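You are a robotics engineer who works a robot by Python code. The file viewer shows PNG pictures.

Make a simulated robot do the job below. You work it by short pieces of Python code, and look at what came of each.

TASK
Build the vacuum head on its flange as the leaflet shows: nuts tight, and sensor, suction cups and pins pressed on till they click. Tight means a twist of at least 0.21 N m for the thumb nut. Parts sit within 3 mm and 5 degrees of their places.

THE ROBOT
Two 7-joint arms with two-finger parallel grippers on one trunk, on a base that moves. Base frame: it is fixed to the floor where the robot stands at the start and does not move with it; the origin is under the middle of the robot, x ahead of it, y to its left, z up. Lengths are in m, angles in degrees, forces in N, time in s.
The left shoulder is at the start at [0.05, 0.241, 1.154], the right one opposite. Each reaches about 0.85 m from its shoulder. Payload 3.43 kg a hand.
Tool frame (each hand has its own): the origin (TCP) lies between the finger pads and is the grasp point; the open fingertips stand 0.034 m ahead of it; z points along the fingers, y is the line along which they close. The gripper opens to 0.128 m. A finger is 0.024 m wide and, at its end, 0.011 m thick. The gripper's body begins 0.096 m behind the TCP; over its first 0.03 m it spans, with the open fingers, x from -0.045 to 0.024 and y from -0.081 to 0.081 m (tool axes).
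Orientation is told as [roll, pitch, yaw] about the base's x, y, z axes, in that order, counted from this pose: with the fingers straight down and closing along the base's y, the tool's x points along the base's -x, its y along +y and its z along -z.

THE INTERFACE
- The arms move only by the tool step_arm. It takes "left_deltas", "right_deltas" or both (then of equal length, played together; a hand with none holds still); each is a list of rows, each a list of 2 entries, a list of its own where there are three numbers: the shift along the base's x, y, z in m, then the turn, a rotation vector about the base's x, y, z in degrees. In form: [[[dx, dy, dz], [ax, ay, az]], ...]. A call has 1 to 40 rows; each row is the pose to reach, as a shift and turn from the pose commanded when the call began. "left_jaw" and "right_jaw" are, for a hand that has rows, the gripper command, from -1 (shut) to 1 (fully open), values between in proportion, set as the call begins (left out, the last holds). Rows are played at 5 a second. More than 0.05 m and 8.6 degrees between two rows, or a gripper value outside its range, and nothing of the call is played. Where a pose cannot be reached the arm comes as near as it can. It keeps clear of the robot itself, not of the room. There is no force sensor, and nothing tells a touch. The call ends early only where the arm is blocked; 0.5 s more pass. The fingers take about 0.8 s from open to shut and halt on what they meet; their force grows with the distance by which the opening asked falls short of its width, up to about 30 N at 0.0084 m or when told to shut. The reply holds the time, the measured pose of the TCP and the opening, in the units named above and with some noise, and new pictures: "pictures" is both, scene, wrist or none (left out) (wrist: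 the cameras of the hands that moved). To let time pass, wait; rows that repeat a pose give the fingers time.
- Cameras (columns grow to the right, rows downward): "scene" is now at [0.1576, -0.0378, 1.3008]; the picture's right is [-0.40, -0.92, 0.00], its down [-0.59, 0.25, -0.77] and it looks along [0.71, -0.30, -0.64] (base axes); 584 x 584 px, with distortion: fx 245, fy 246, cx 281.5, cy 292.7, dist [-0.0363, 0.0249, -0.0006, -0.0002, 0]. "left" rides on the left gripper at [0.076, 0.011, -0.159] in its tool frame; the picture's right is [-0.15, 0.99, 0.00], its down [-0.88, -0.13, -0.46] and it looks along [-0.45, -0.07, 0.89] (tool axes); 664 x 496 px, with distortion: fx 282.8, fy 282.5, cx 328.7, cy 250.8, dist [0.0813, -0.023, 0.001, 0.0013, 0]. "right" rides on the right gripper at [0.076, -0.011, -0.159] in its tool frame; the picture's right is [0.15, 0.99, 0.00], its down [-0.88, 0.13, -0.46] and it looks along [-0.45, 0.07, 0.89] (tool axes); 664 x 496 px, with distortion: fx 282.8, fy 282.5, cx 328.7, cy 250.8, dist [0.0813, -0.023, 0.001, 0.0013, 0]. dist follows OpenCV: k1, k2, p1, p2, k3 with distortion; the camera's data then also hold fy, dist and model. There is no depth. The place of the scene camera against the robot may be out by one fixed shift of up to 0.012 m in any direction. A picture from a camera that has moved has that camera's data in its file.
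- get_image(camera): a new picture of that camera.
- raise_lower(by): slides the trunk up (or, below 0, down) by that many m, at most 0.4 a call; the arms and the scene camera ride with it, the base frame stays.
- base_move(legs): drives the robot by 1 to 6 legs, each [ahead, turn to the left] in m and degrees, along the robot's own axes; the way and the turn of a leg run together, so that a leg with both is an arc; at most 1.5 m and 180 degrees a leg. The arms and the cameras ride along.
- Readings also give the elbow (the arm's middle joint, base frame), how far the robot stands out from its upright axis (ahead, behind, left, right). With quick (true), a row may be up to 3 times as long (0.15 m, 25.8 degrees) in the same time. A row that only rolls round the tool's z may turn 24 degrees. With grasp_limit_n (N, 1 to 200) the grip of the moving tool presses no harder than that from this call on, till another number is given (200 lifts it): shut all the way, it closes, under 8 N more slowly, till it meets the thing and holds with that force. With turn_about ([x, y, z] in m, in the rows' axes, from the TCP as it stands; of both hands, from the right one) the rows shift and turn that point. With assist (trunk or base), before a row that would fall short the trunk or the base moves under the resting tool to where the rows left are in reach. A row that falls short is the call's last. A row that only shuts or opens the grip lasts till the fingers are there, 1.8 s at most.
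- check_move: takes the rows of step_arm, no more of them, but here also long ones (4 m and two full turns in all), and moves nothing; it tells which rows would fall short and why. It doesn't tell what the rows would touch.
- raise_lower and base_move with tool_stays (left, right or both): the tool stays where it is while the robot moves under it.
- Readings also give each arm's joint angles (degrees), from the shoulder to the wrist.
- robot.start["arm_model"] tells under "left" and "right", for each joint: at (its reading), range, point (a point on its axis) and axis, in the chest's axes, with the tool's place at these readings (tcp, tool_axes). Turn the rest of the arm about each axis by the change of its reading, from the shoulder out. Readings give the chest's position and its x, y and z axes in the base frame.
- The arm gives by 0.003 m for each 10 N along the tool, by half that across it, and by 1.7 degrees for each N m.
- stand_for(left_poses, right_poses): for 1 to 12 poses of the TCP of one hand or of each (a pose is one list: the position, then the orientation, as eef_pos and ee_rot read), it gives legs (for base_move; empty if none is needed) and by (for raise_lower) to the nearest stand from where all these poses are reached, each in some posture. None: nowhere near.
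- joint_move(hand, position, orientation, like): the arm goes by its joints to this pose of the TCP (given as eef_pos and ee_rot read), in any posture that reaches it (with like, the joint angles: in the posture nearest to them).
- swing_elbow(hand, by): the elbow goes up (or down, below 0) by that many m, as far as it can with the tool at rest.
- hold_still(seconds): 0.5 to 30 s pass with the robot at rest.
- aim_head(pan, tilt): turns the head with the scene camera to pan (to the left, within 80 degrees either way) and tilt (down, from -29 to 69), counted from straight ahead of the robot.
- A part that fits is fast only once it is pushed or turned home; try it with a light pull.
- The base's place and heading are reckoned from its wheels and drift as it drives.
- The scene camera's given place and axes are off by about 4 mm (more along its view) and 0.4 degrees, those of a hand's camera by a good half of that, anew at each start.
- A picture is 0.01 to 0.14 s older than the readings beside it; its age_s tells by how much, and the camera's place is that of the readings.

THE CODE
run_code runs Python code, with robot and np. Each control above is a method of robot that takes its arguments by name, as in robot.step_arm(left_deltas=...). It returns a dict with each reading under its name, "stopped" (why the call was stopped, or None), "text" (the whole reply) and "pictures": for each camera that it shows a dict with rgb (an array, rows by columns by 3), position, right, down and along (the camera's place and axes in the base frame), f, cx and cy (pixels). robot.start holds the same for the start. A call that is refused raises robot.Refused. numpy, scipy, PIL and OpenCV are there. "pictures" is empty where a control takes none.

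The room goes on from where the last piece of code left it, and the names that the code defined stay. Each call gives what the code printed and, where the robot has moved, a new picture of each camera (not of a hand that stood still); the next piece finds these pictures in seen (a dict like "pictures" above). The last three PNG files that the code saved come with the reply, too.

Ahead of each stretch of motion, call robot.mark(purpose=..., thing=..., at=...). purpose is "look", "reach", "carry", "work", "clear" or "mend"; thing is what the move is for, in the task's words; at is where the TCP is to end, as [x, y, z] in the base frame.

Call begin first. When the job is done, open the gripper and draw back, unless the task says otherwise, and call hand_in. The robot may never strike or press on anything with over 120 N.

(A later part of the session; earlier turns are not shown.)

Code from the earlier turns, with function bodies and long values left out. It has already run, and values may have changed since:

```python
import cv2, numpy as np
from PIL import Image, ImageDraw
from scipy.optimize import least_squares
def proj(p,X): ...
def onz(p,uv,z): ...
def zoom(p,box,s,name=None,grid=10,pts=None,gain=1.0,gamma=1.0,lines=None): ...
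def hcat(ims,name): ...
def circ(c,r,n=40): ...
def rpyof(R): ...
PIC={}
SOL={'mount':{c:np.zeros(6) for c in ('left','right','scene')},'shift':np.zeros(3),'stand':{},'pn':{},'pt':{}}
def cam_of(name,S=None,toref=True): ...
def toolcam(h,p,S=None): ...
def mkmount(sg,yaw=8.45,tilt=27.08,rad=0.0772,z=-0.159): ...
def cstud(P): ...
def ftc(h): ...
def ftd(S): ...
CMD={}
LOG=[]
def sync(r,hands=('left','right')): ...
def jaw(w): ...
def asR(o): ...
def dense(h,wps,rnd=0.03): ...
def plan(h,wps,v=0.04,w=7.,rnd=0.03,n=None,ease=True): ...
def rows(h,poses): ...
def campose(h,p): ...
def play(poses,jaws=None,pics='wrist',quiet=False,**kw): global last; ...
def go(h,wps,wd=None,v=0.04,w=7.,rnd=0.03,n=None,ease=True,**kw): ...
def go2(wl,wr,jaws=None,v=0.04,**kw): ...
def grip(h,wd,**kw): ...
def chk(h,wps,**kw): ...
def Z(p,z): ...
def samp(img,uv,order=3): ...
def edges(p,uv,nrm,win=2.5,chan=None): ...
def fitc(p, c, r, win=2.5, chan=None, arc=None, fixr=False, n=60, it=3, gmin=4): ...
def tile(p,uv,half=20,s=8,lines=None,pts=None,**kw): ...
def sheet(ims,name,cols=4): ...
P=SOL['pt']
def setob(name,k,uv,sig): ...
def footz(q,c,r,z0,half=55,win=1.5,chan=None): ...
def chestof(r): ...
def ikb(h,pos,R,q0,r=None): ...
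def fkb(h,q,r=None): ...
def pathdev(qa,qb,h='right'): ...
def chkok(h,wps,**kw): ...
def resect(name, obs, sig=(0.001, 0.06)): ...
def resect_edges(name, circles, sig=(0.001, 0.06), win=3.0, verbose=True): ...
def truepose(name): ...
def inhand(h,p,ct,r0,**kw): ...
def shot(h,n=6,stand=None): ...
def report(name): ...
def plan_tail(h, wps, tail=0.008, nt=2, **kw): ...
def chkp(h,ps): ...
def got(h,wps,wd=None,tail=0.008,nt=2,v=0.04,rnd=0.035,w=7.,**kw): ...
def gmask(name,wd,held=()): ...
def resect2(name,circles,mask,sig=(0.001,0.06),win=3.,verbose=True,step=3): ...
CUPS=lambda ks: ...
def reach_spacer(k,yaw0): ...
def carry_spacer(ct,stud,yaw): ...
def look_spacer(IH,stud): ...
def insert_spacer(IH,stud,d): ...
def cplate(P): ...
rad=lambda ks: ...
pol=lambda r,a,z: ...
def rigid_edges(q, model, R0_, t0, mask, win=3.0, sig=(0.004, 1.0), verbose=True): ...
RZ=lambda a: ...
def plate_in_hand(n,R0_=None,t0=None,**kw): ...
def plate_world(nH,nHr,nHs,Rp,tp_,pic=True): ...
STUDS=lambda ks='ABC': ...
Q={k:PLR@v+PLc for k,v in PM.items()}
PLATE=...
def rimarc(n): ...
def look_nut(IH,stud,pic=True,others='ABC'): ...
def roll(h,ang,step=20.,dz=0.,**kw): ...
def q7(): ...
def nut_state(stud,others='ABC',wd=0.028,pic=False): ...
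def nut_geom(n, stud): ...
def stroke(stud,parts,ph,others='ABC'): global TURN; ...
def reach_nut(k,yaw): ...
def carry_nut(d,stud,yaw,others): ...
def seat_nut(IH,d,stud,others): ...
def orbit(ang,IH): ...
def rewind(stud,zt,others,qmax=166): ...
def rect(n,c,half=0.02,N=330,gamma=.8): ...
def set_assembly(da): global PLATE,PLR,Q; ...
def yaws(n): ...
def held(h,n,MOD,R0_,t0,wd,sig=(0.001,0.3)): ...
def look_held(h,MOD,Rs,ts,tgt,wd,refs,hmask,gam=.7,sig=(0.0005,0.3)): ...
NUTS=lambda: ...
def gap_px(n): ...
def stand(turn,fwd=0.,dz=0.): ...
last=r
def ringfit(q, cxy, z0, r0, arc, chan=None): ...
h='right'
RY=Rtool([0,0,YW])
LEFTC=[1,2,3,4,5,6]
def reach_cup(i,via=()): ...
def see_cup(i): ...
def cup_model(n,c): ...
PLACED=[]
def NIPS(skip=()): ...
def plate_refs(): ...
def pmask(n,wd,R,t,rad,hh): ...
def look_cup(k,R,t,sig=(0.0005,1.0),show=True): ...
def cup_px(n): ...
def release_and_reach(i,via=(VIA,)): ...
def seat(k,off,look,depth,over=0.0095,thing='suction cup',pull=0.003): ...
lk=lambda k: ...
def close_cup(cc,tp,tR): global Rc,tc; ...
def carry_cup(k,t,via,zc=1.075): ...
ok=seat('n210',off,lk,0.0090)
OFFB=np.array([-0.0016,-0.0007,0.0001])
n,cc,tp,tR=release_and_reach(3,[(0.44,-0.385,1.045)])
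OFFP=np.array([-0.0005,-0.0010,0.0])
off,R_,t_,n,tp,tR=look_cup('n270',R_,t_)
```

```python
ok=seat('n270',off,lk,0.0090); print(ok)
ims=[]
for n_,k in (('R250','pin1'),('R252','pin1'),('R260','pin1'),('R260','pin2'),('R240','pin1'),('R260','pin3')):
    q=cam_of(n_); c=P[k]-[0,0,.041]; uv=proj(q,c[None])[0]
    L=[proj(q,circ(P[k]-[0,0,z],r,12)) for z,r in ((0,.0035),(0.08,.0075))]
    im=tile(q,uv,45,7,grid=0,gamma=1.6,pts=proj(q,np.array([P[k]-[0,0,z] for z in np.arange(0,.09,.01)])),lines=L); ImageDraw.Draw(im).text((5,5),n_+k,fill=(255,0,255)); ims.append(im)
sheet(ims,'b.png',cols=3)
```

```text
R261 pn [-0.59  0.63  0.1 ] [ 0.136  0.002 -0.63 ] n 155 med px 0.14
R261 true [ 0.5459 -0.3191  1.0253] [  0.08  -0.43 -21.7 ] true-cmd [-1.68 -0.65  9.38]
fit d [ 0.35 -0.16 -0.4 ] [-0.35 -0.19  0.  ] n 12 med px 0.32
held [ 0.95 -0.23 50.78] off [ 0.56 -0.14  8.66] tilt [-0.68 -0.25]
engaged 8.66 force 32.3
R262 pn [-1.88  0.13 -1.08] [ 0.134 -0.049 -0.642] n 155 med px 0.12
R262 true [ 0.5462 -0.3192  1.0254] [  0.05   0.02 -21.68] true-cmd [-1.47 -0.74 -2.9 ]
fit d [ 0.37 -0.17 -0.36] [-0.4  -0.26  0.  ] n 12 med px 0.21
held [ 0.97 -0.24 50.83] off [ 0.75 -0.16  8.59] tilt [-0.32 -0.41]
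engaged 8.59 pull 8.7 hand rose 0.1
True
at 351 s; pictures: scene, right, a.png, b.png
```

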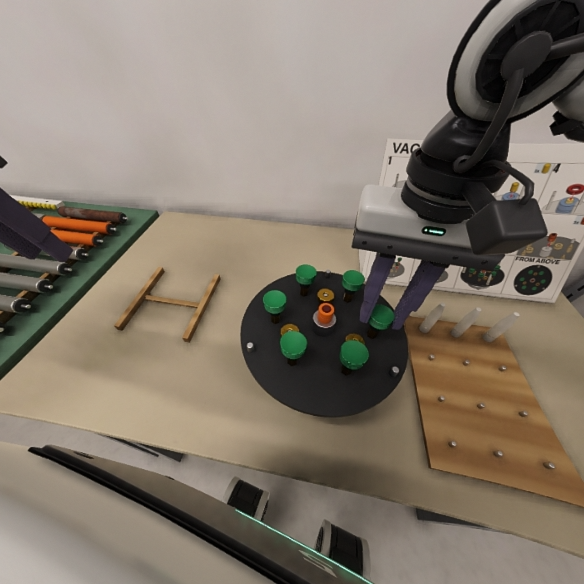

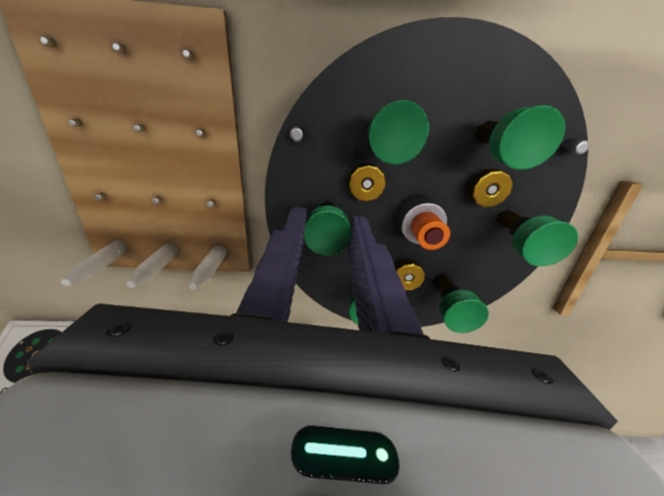

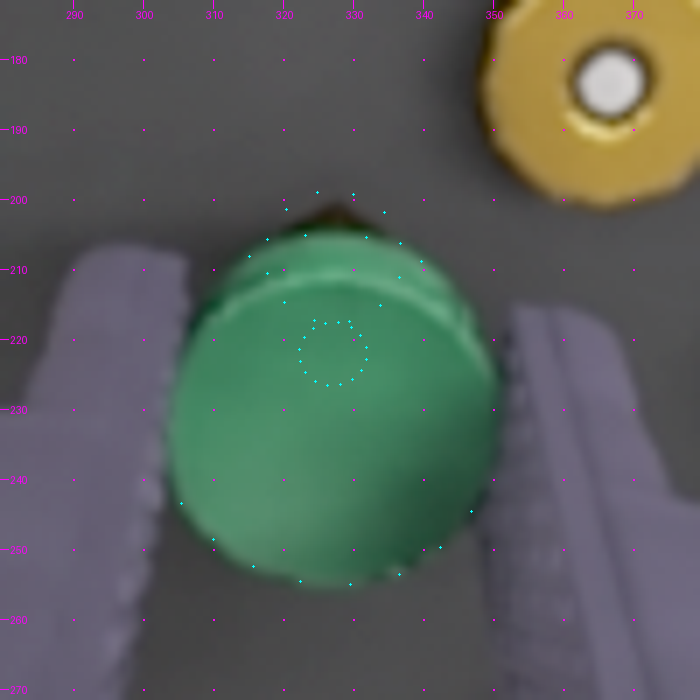

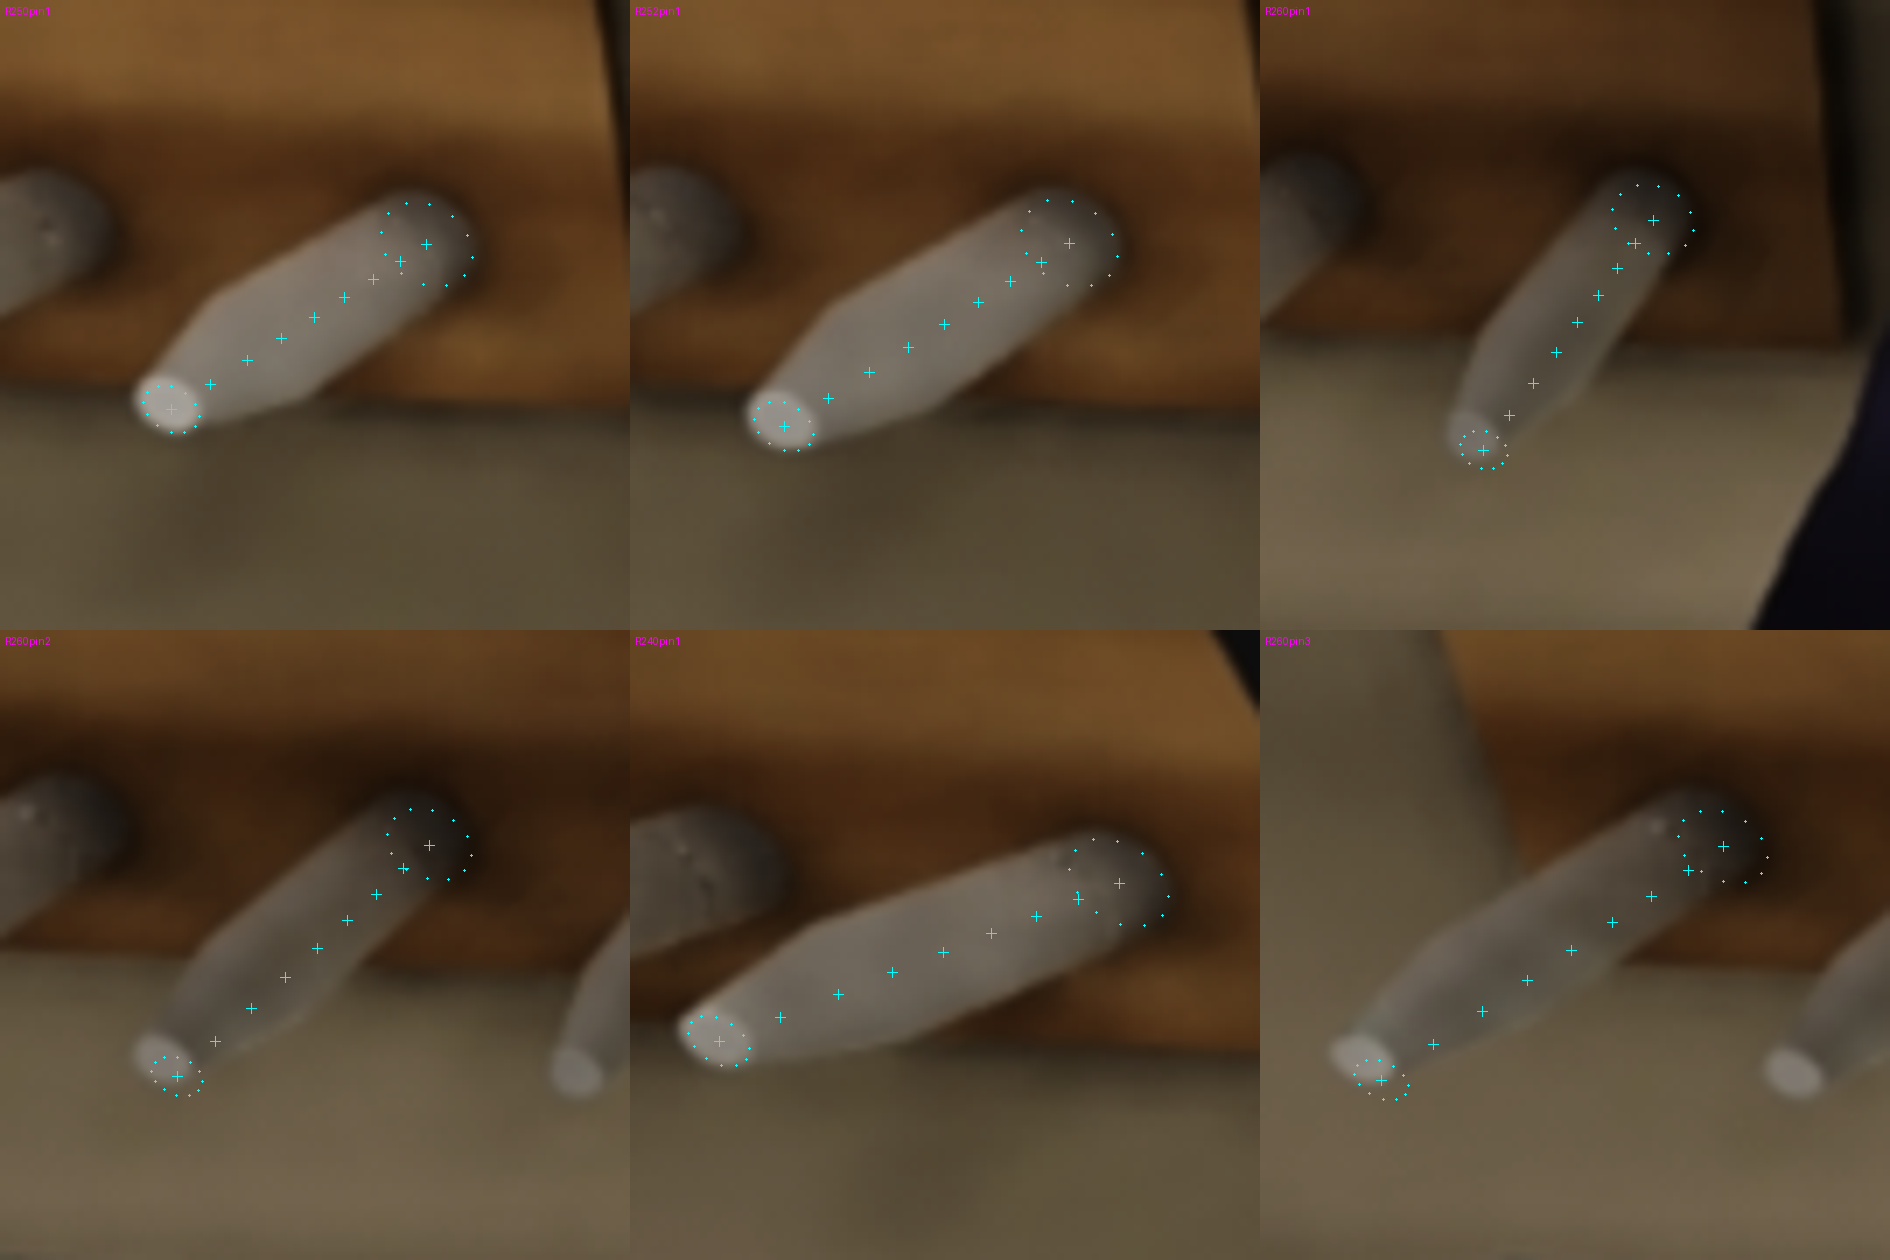

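```python
PLACED.append('n270'); HP=0.0799; ZT=0.9394
def reach_pin(i,via,wd=0.036):
    c=P[f'pin{i}']; g=Z(c,0.926)-OFFB
    robot.mark(purpose='reach',thing='pin',at=[float(x) for x in g])
    got(h,list(via)+[(Z(g,0.995),RY),(g,RY)],wd,tail=0.008,nt=2,v=0.04,rnd=0.02,pics=None)
def see_pin(i):
    n=shot(h,10); tp0,tR=truepose(n); q=cam_of(n)
    # take the hand's height from the command; work in the picture's own frame
    c=P[f'pin{i}'].copy(); c[2]=tp0[2]-(CMD[h][0][2]-ZT)
    uv=proj(q,c[None])[0]; g=cv2.GaussianBlur(q['rgb'].astype(np.float32).sum(2),(0,0),2.0)
    f=fitc(q,c,0.0042,win=3.5,arc=(0,110)); f=fitc(q,f['c'],0.0042,win=1.5,arc=(0,110))
    ct=tR.T@(f['c']-tp0); print('pin top in tool',(ct*1e3).round(2),'r',round(f['r']*1e3,2),'rms',round(f['rms'],2))
    ff=fitc(q,f['c']-[0,0,HP],0.0087,win=2.5,arc=(180,80)); print('foot - top',((ff['c']-f['c'])*1e3).round(2),'r',round(ff['r']*1e3,2),round(ff['rms'],2))
    tile(q,(330,232),50,8,name='a.png',lines=[f['E'],ff['E']],gamma=.8)
    return n,f['c'],tp0,tR
p0=CMD[h][0].copy()
robot.mark(purpose='clear',thing='suction cup',at=[float(x) for x in Z(p0,1.068)])
grip(h,0.046,pics=None,quiet=True)
OFFB=np.array([-0.0010,-0.0010,0.0])
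reach_pin(1,[(Z(p0,1.068),RY),(np.array([0.58,-0.41,1.055]),RY)],wd=None)
n,cc,tp,tR=see_pin(1)
```

```text
right t=353.9 cmd [ 0.6033 -0.4724  0.926 ] err [-1.1 -0.7  0.6] rot [0.0, -0.1, -21.0] w 0.046
pin top in tool [  0.49   0.09 -13.4 ] r 3.94 rms 0.04
foot - top [  0.19   0.35 -79.9 ] r 8.1 0.07
at 354 s; pictures: scene, right, a.png
```

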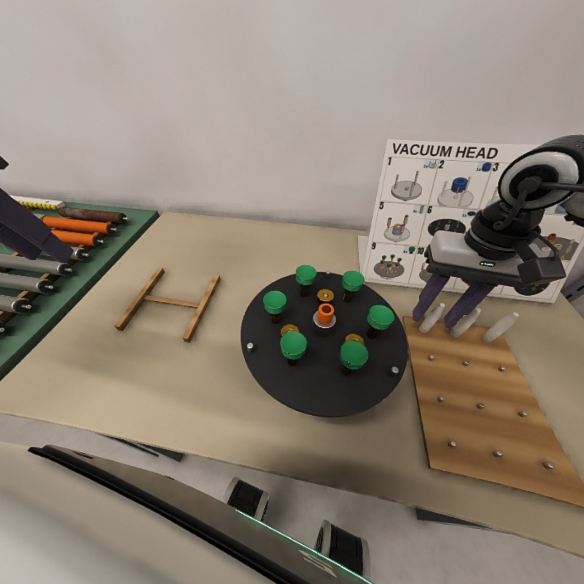

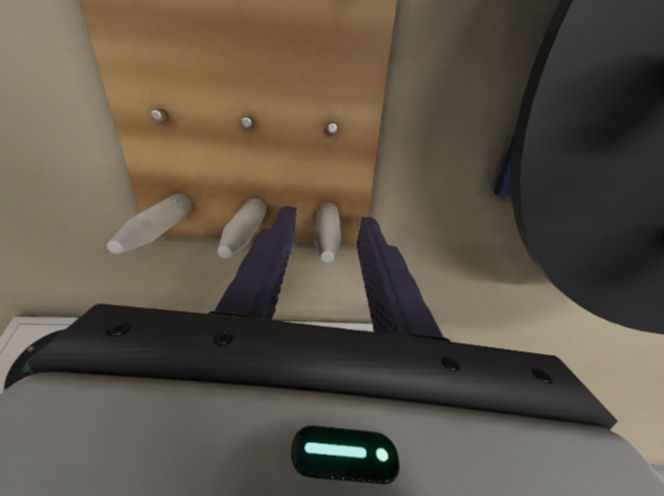

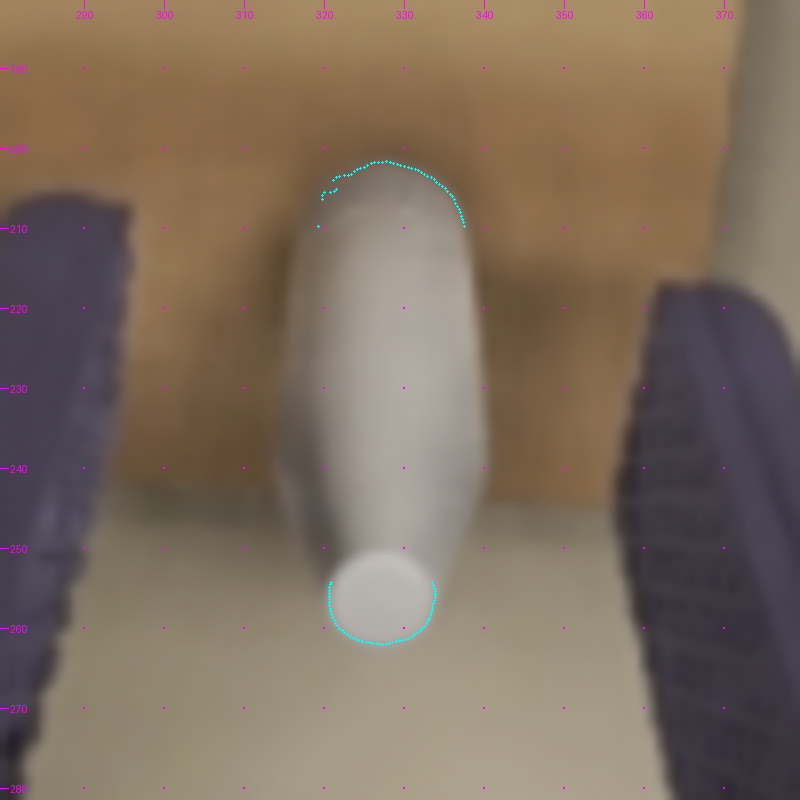

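```python
PMOD=[([0,0,HP],0.00394,None,None),([0,0,0],0.0081,[(150,25),(210,25)],(-1,0,1))]
def close_pin(cc,tp,tR):
    global Rc,tc
    ct=tR.T@(cc-[0,0,0.033]-tp); corr=tR@np.array([0,ct[1]+0.0001,0]); corr[2]=0; nr=5
    if abs(ct[1])<0.0006: corr=np.zeros(3); nr=1
    play({h:[(CMD[h][0]+corr,RY)]*nr},{h:0.},pics=None,grasp_limit_n=200)
    Rc=tR.T.copy(); tc=tR.T@(cc-[0,0,HP]-tp-corr); tc[1]=-0.0001
    n=shot(h,8); q=toolcam(h,PIC[n]['p']); print('prior',(tc*1e3).round(2))
    R,t,E=rigid_edges(q,PMOD,Rc,tc,np.zeros((496,664),np.uint8),sig=(0.0006,0.7),win=2.0); print('held',(t*1e3).round(2),'axis',np.degrees(R[:2,2]).round(2))
    tile(q,(330,232),45,8,name='b.png',lines=[E],gamma=.8)
    return R,t
def carry_pin(k,t,via,zc):
    p0=CMD[h][0].copy(); g=Q[k]+[0,0,0.007]-RY@t-OFFP
    robot.mark(purpose='carry',thing='pin',at=[float(x) for x in g-[0,0,0.0206]])
    got(h,[(Z(p0,0.985),RY)]+[(np.array(v),RY) for v in via]+[(Z(g,zc),RY),(g,RY)],tail=0.008,nt=2,v=0.04,rnd=0.02,pics=None)
def pin_refs(k):
    return [PLATE[0]]+[(Q[j],0.0042,(0,120),None) for j in ('pgA','pgB','pgC') if j not in PLACED and j!=k]+NUTS()
def look_pin(k,R,t,sig=(0.0006,0.7)):
    n=shot(h,8); M=pmask(n,0.016,R,t,(.009,.009),HP)
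    E1=resect2(n,pin_refs(k),M,sig=(0.002,0.4),win=4); tp,tR=report(n)
    q=toolcam(h,PIC[n]['p']); R,t,E=rigid_edges(q,[PMOD[0],([0,0,0],0.0081,[(150,25),(210,25)],None)],R,t,np.zeros((496,664),np.uint8),sig=sig,win=2.0)
    b=tp+tR@t; ax=tR@R[:,2]; off=Q[k]-b
    print('held',(t*1e3).round(2),'off',(off*1e3).round(2),'tilt',np.degrees(ax[:2]).round(2))
    q=cam_of(n); tile(q,(329,222),45,8,name='a.png',lines=[E,proj(q,circ(Q[k],0.0042,16)),proj(q,circ(Z(Q[k],.9507),0.0045,12))],gamma=.7)
    zoom(q,(0,0,664,380),2,name='c.png',grid=0,lines=[E1],gamma=.7)
    return off,R,t,n,tp,tR
R_,t_=close_pin(cc,tp,tR)
assert 0.013<last['right_gripper_width']<0.019, last['right_gripper_width']
OFFP=np.array([-0.0015,0.0,-0.0004])
carry_pin('pgB',t_,[(0.585,-0.385,1.095)],1.095)
off,R_,t_,n,tp,tR=look_pin('pgB',R_,t_)
```

```text
right t=354.9 cmd [ 0.6033 -0.4724  0.926 ] err [-1.1 -0.8  0.5] rot [0.0, -0.1, -21.0] w 0.0162
prior [ 0.54 -0.1  66.5 ]
fit d [ 0.21 -0.08 -0.06] [-0.03  0.53  0.  ] n 19 med px 0.26
held [ 0.75 -0.18 66.44] axis [-0.57 -0.03]
right t=358.6 cmd [ 0.5423 -0.1322  1.0381] err [-2.1 -0.1  0.8] rot [0.0, 0.0, -21.1] w 0.0162
R265 pn [ 2.31  0.6  -0.64] [ 0.001  0.312 -0.659] n 128 med px 0.15
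R265 true [ 0.5429 -0.1331  1.038 ] [ -0.13   0.34 -21.75] true-cmd [ 0.64 -0.91 -0.12]
fit d [ 0.32 -0.09 -0.1 ] [ 0.08  0.09 -0.  ] n 21 med px 0.21
held [ 1.07 -0.27 66.34] off [-1.39  0.86 -7.39] tilt [ 0.99 -0.2 ]
at 359 s; pictures: scene, right, b.png, a.png, c.png
```

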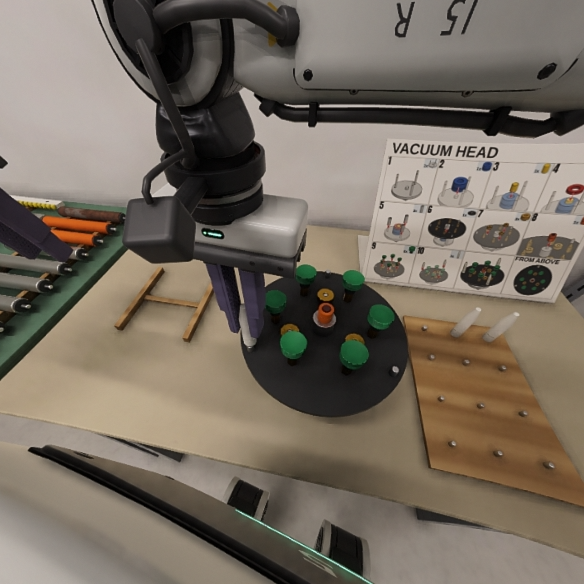

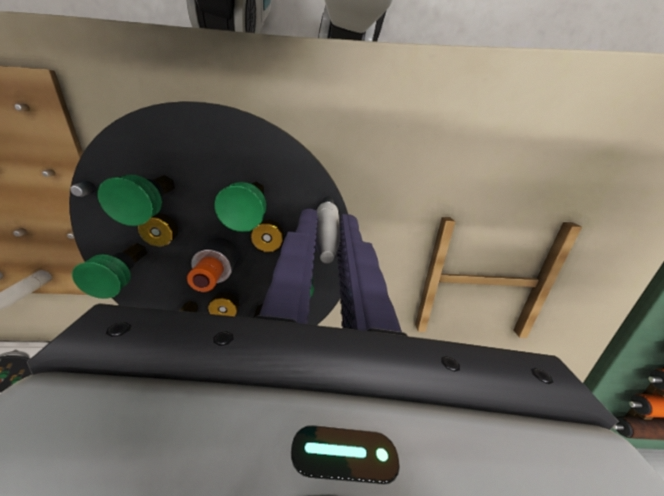

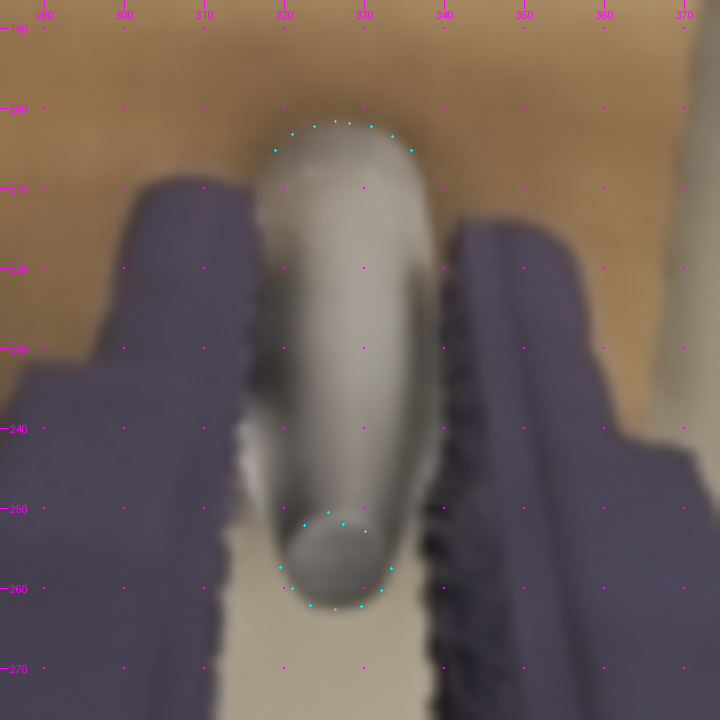

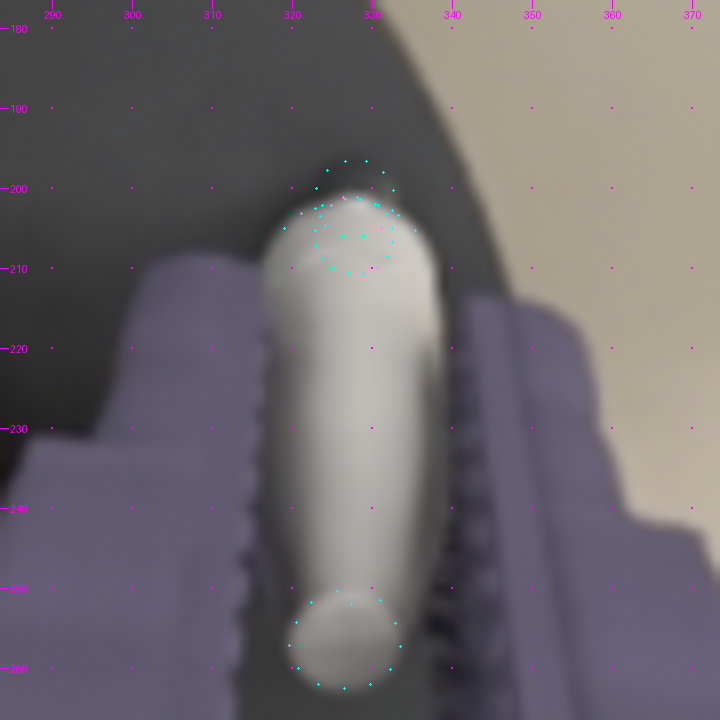

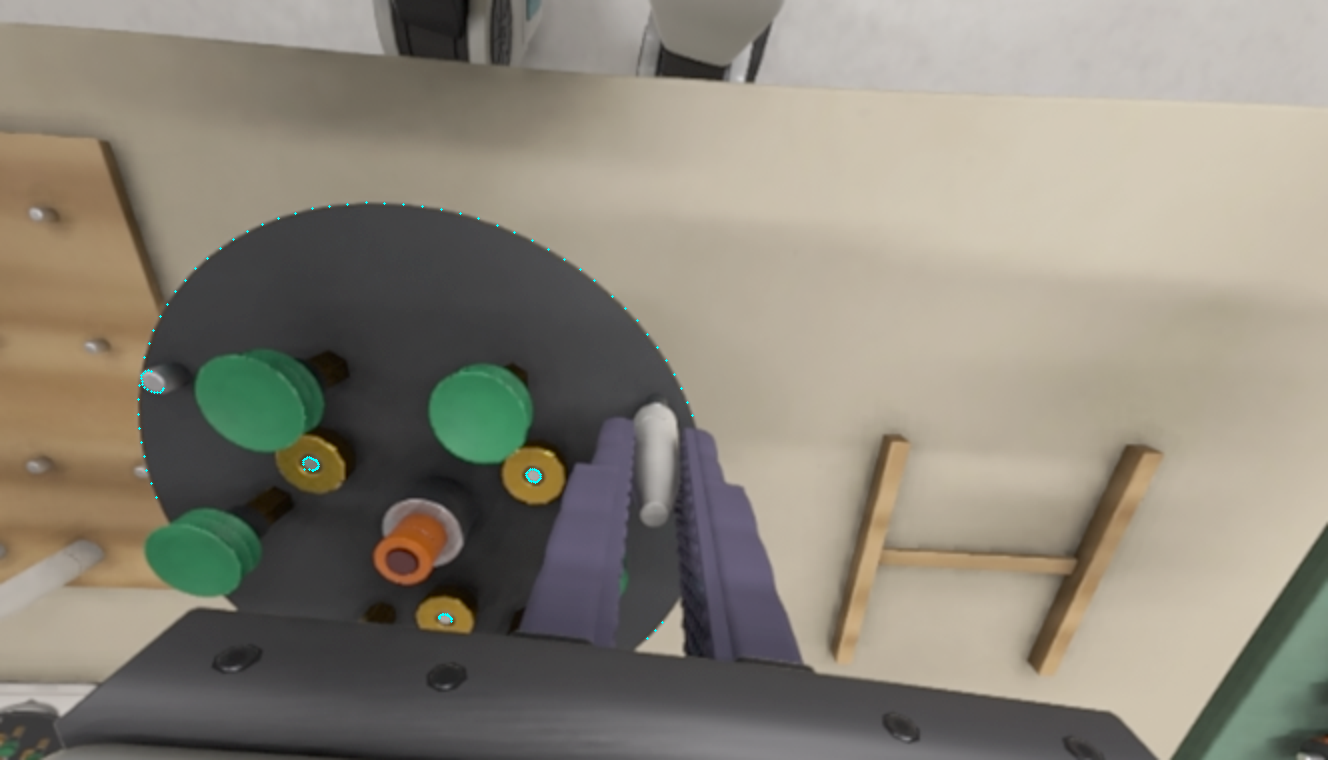

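```python
BIAS=np.array([0.0002,-0.0001,0]); Rh,th=R_.copy(),t_.copy()
lkp=lambda k:look_pin(k,Rh,th,sig=(0.0008,0.8))
ok=seat('pgB',off,lkp,0.0134,over=0.0100,thing='pin'); print(ok)
```

```text
R266 pn [ 1.07 -8.91  0.33] [ 1.891  0.071 -0.921] n 111 med px 0.18
R266 true [ 0.54   -0.1345  1.0163] [  1.89   0.54 -22.1 ] true-cmd [-0.73 -3.27  9.02]
fit d [-0.15  0.05 -0.31] [-0.08 -0.19  0.  ] n 21 med px 0.15
held [ 0.92 -0.22 66.03] off [ 0.75  0.02 13.92] tilt [ 0.21 -2.16]
engaged 13.92 force 31.1
R267 pn [ 2.45  2.29 -1.63] [-0.044  0.505 -0.668] n 110 med px 0.18
R267 true [ 0.5407 -0.1319  1.0171] [ -0.53   0.55 -21.84] true-cmd [-0.02 -0.7  -2.21]
fit d [-0.13  0.1  -0.33] [-0.1  -0.21  0.  ] n 21 med px 0.2
held [ 0.94 -0.18 66.01] off [ 1.1  -0.01 13.13] tilt [1.1  0.07]
engaged 13.13 pull 6.4 hand rose 0.79
True
at 362 s; pictures: scene, right, a.png, c.png
```

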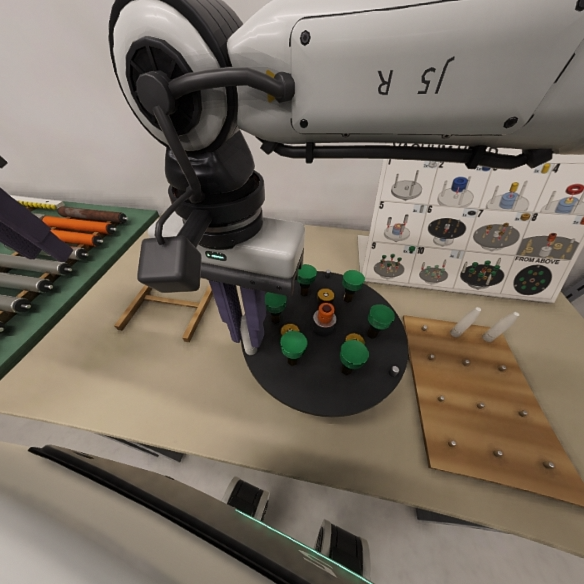

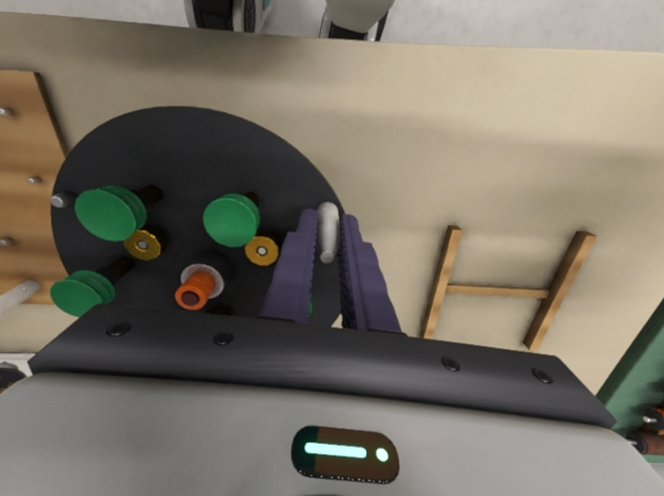

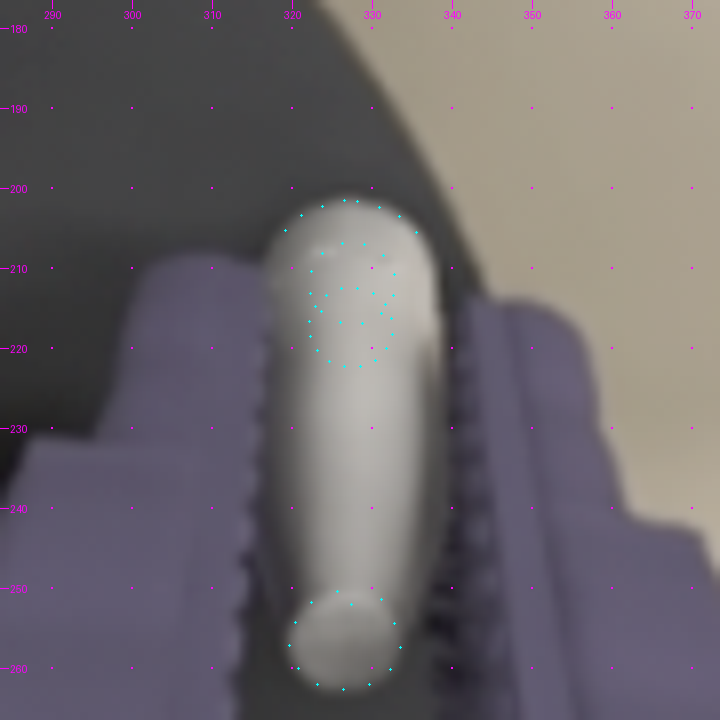

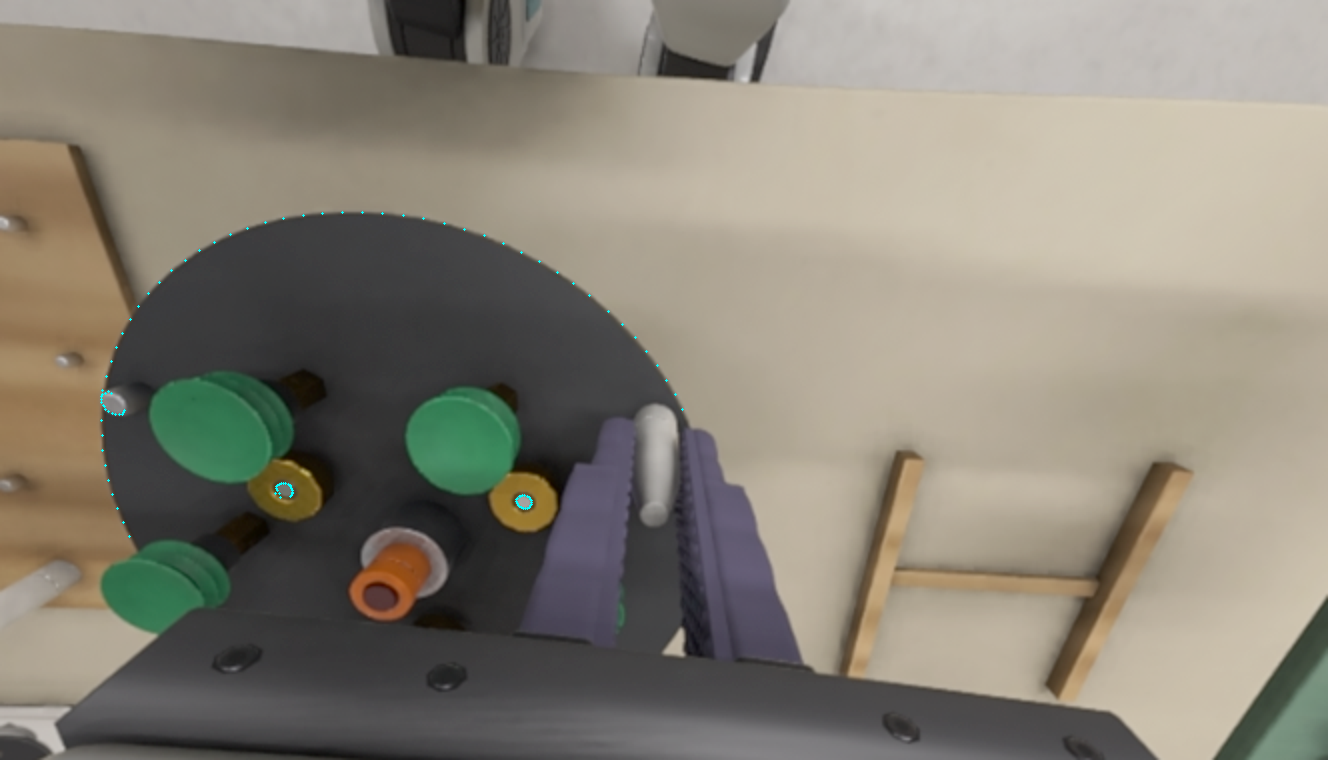

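```python
for n_ in ('R265','R266','R267'):
    M=pmask(n_,0.016,Rh,th,(.009,.009),HP)
    refs=pin_refs('pgB')+[(Q['hub'],0.0171,(180,100),None)]
    for it in range(2): E1=resect2(n_,refs,M,sig=(0.02,3),win=3,verbose=it==1)
    tp_,tR_=report(n_); print('  foot',((tp_+tR_@th-Q['pgB'])*1e3).round(2))
    cp=campose(h,PIC[n_]['p']); print('  raw-cmd',((cp[0]-PIC[n_]['cmd'][0])*1e3).round(2),rpyof(cp[1]).round(2))
for l in LOG[-4:]: print(l[1][0],l[2],l[3],l[5])
# world pose from fixed things: the wooden rest and the board, by image shift
def tmatch(a,b,box):
    A=PIC[a]['p']['rgb'].astype(np.float32).mean(2); B=PIC[b]['p']['rgb'].astype(np.float32).mean(2); x0,y0,x1,y1=box
    return np.round(cv2.phaseCorrelate(A[y0:y1,x0:x1],B[y0:y1,x0:x1],cv2.createHanningWindow((x1-x0,y1-y0),cv2.CV_32F))[0],2)
for box in ((420,200,480,300),(540,210,610,330),(0,50,64,140),(190,0,390,50)): print(box,tmatch('R266','R267',box))
hcat([zoom(PIC[n_]['p'],(0,0,664,380),1.4,grid=0,gamma=.7) for n_ in ('R266','R267')],'a.png')
```

```text
R265 pn [ 2.99  0.51 -0.48] [ 0.028  0.426 -0.717] n 141 med px 0.18
R265 true [ 0.5433 -0.1332  1.038 ] [ -0.15   0.45 -21.81] true-cmd [ 0.99 -0.99 -0.13]
  foot [ 1.6  -0.91  7.38]
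  raw-cmd [-0.58 -0.62  0.93] [ -0.02   0.05 -21.09]
R266 pn [ 1.19 -9.61  1.12] [ 2.084  0.133 -0.891] n 125 med px 0.19
R266 true [ 0.5399 -0.1346  1.017 ] [  2.05   0.67 -22.06] true-cmd [-0.77 -3.39  9.69]
  foot [ -1.02   0.1  -13.55]
  raw-cmd [-1.34  1.59  9.32] [  0.16  -0.22 -21.18]
R267 pn [ 3.57  2.38 -1.67] [-0.066  0.705 -0.766] n 124 med px 0.2
R267 true [ 0.5412 -0.132   1.0168] [ -0.62   0.73 -21.94] true-cmd [ 0.5 -0.8 -2.5]
  foot [ -0.97  -0.15 -13.74]
  raw-cmd [-0.83 -1.98  0.08] [ -0.3    0.1  -21.17]
[ 0.6033 -0.4724  0.926 ] [0.6022, -0.4732, 0.9265] [0.0, -0.1, -21.0] [95.7, 30.4, -96.7, 86.8, -84.9, 86.5, -128.4]
[ 0.5423 -0.1322  1.0381] [0.5402, -0.1323, 1.0389] [0.0, 0.0, -21.1] [112.8, -10.9, -88.0, 85.6, -67.4, 89.4, -87.6]
[ 0.5407 -0.1312  1.0073] [0.5378, -0.1293, 1.0145] [0.3, -0.2, -21.2] [110.8, -11.2, -90.0, 87.5, -69.5, 86.8, -86.1]
[ 0.5407 -0.1312  1.0193] [0.5377, -0.1305, 1.0179] [-0.3, 0.2, -21.0] [111.1, -11.2, -89.7, 87.0, -69.0, 87.7, -86.5]
(420, 200, 480, 300) [ 3.19 -0.19]
(540, 210, 610, 330) [3.46 0.12]
(0, 50, 64, 140) [10.27  1.5 ]
(190, 0, 390, 50) [3.68 2.32]
at 362 s; pictures: a.png
```

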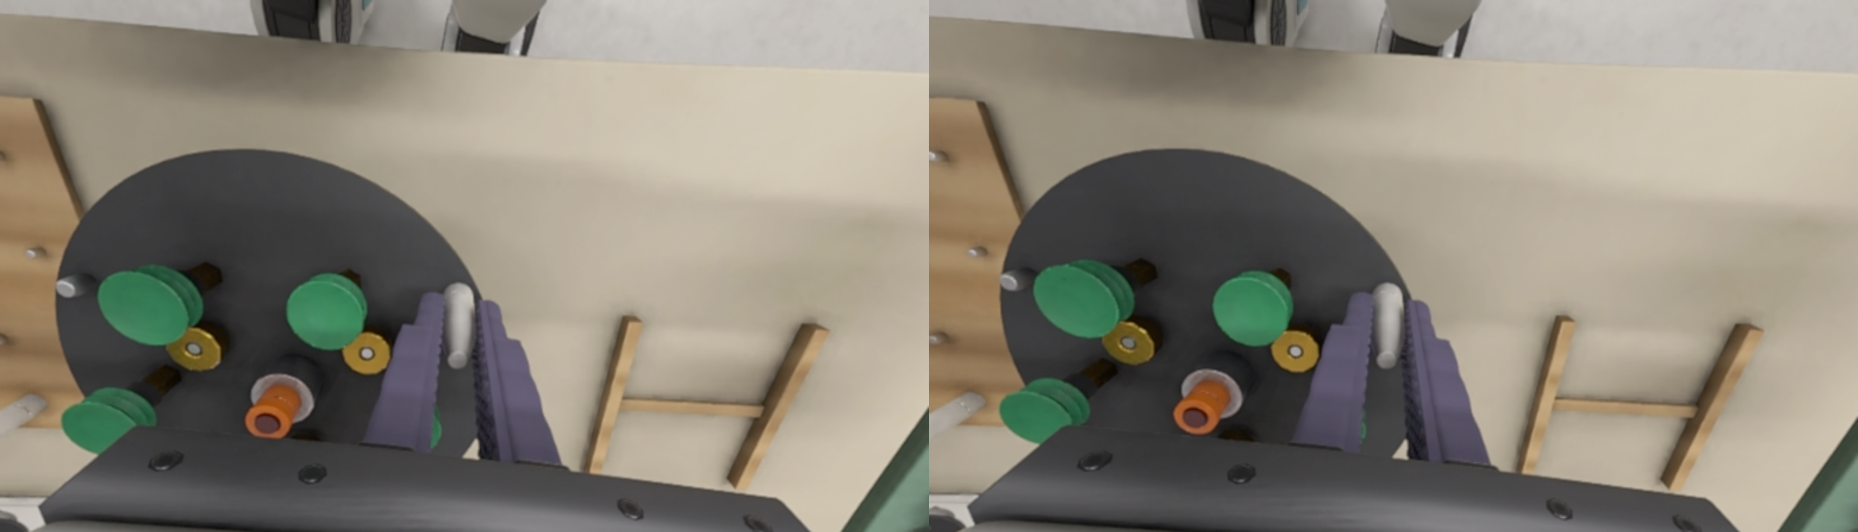

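```python
def track(a,b,pts,z,dpose):
    # pts in picture a, on height z; matched in b after warping by the plane
    qa=cam_of(a); qb=cam_of(b); A=qa['rgb'].astype(np.float32).mean(2); B=qb['rgb'].astype(np.float32).mean(2); X=[];UV=[]
    for (u,v),zz in zip(pts,z):
        gx,gy=np.meshgrid(np.arange(-7,8.),np.arange(-7,8.)); uv=np.c_[gx.ravel()+u,gy.ravel()+v]
        Xw=onz(qa,uv,zz); ub=proj(qb,Xw)
        from scipy.ndimage import map_coordinates as mc
        ta=mc(A,uv[:,::-1].T,order=1); ta=(ta-ta.mean())/ta.std()
        def f(s):
            tb=mc(B,(ub+s)[:,::-1].T,order=1,mode='nearest'); return (tb-tb.mean())/(tb.std()+1e-6)-ta
        best=min(([dx,dy] for dx in range(-14,15) for dy in range(-6,7)),key=lambda s:(f(np.array(s))**2).sum())
        s=least_squares(f,np.array(best,float)+.01,diff_step=None); 
        if np.mean(s.fun**2)<0.25: X.append(Xw[112]); UV.append(ub[112]+s.x)
    return np.array(X),np.array(UV)
q5=cam_of('R265'); g=q5['rgb'].mean(2).astype(np.uint8)
pts=[(447,220),(424,328),(571,226),(522,333),(441,277),(537,281),(50,71),(21,107),(48,173),(19,233),(42,277)]
z=[0.864]*4+[0.858]*2+[0.8595,0.867,0.867,0.867,0.8595]
for b_ in ('R266','R267'):
    X,UV=track('R265',b_,pts,z,None); keep=SOL['pn'][b_].copy(); tpP,tRP=truepose(b_)
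    def f(x): SOL['pn'][b_]=x; return np.r_[(proj(cam_of(b_),X)-UV).ravel(),x[3:]/np.radians(1)*.3]
    s=least_squares(f,keep,x_scale=1e-3,loss='soft_l1',f_scale=.4); SOL['pn'][b_]=s.x; tpW,tRW=truepose(b_); SOL['pn'][b_]=keep
    print(b_,len(X),'res',np.abs(s.fun[:-3]).mean().round(2),'world-cmd',((tpW-PIC[b_]['cmd'][0])*1e3).round(2),rpyof(tRW).round(2),'plate-cmd',((tpP-PIC[b_]['cmd'][0])*1e3).round(2),rpyof(tRP).round(2))
```

```text
R266 8 res 0.18 world-cmd [0.39 1.47 7.68] [  0.09   0.37 -21.86] plate-cmd [-0.77 -3.39  9.69] [  2.05   0.67 -22.06]
R267 10 res 0.3 world-cmd [-0.58 -1.03 -1.65] [ -0.42   0.34 -21.88] plate-cmd [ 0.5 -0.8 -2.5] [ -0.62   0.73 -21.94]
at 362 s; pictures: none, as the robot has not moved
```

```python
PLACED.append('pgB')
def release_pin_and_reach(i,via):
    p0=CMD[h][0].copy()
    robot.mark(purpose='clear',thing='pin',at=[float(x) for x in Z(p0,1.095)])
    grip(h,0.036,pics=None,quiet=True)
    reach_pin(i,[(Z(p0,1.098),RY)]+[(np.array(v),RY) for v in via],wd=None)
    return see_pin(i)
OFFB=np.array([-0.0008,-0.0010,0.0])
n,cc,tp,tR=release_pin_and_reach(2,[(0.57,-0.40,1.08)])
```

```text
right t=366.4 cmd [ 0.5869 -0.5303  0.926 ] err [-1.8  0.6 -1.4] rot [0.1, 0.3, -21.1] w 0.0363
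pin top in tool [ -0.58   0.09 -13.4 ] r 3.84 rms 0.04
foot - top [  0.74  -0.42 -79.9 ] r 8.76 0.12
at 366 s; pictures: scene, right, a.png
```

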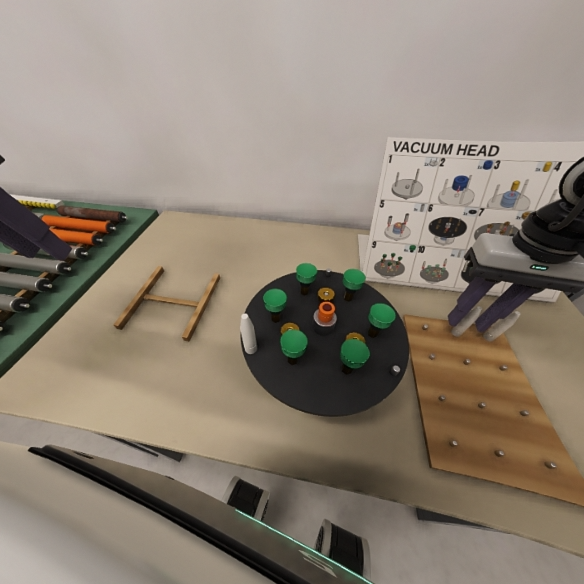

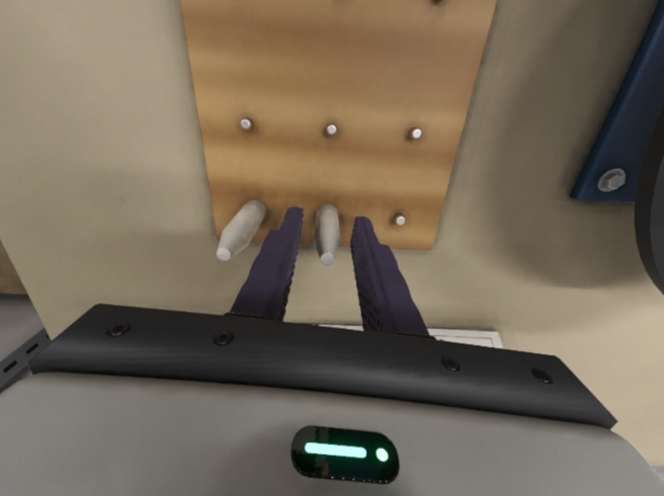

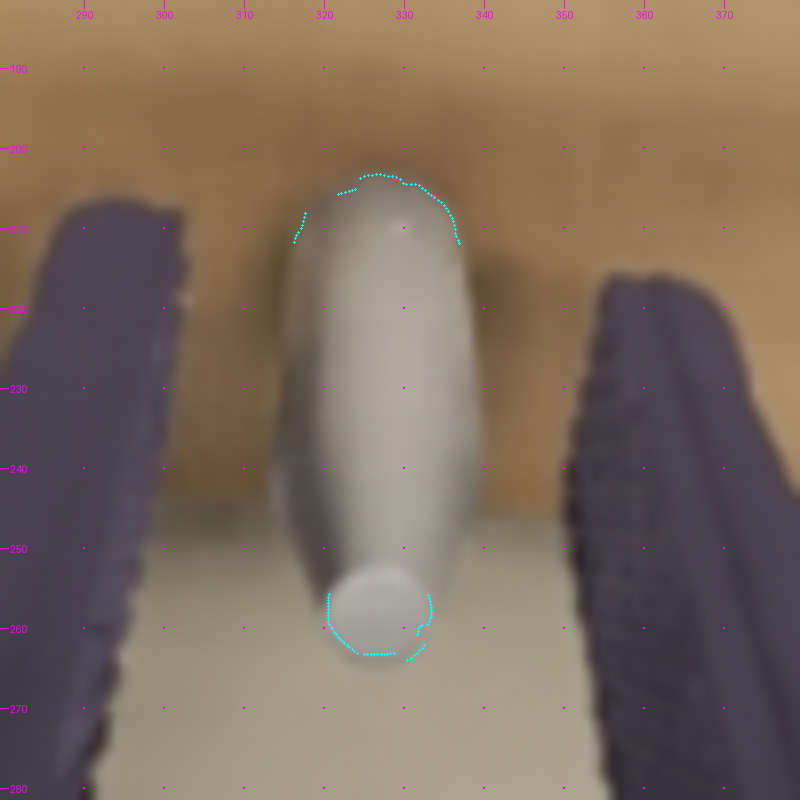

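```python
R_,t_=close_pin(cc,tp,tR)
assert 0.013<last['right_gripper_width']<0.019, last['right_gripper_width']
OFFP=np.array([-0.0003,-0.0022,0.0002])
carry_pin('pgC',t_,[(0.645,-0.405,1.072)],1.075)
off,R_,t_,n,tp,tR=look_pin('pgC',R_,t_)
```

```text
right t=367.4 cmd [ 0.5869 -0.5303  0.926 ] err [-0.9  0.1 -0.8] rot [0.1, 0.3, -21.1] w 0.0167
prior [-0.8 -0.1 66.5]
fit d [ 1.   -0.21  0.16] [-0.01  0.66  0.  ] n 19 med px 0.14
held [ 0.19 -0.31 66.66] axis [-0.5   0.11]
right t=370.5 cmd [ 0.6805 -0.2767  1.0377] err [-1.7  1.3 -1. ] rot [0.1, 0.0, -21.2] w 0.0166
R270 pn [-2.4  -0.4   0.27] [ 0.187 -0.293 -0.474] n 78 med px 0.07
R270 true [ 0.6793 -0.2775  1.0388] [  0.38  -0.32 -21.61] true-cmd [-1.23 -0.8   1.06]
fit d [ 0.04  0.12 -0.16] [-0.05  0.04  0.  ] n 21 med px 0.18
held [ 0.24 -0.19 66.5 ] off [ 0.43 -1.81 -8.02] tilt [ 0.09 -0.38]
at 370 s; pictures: scene, right, b.png, a.png, c.png
```

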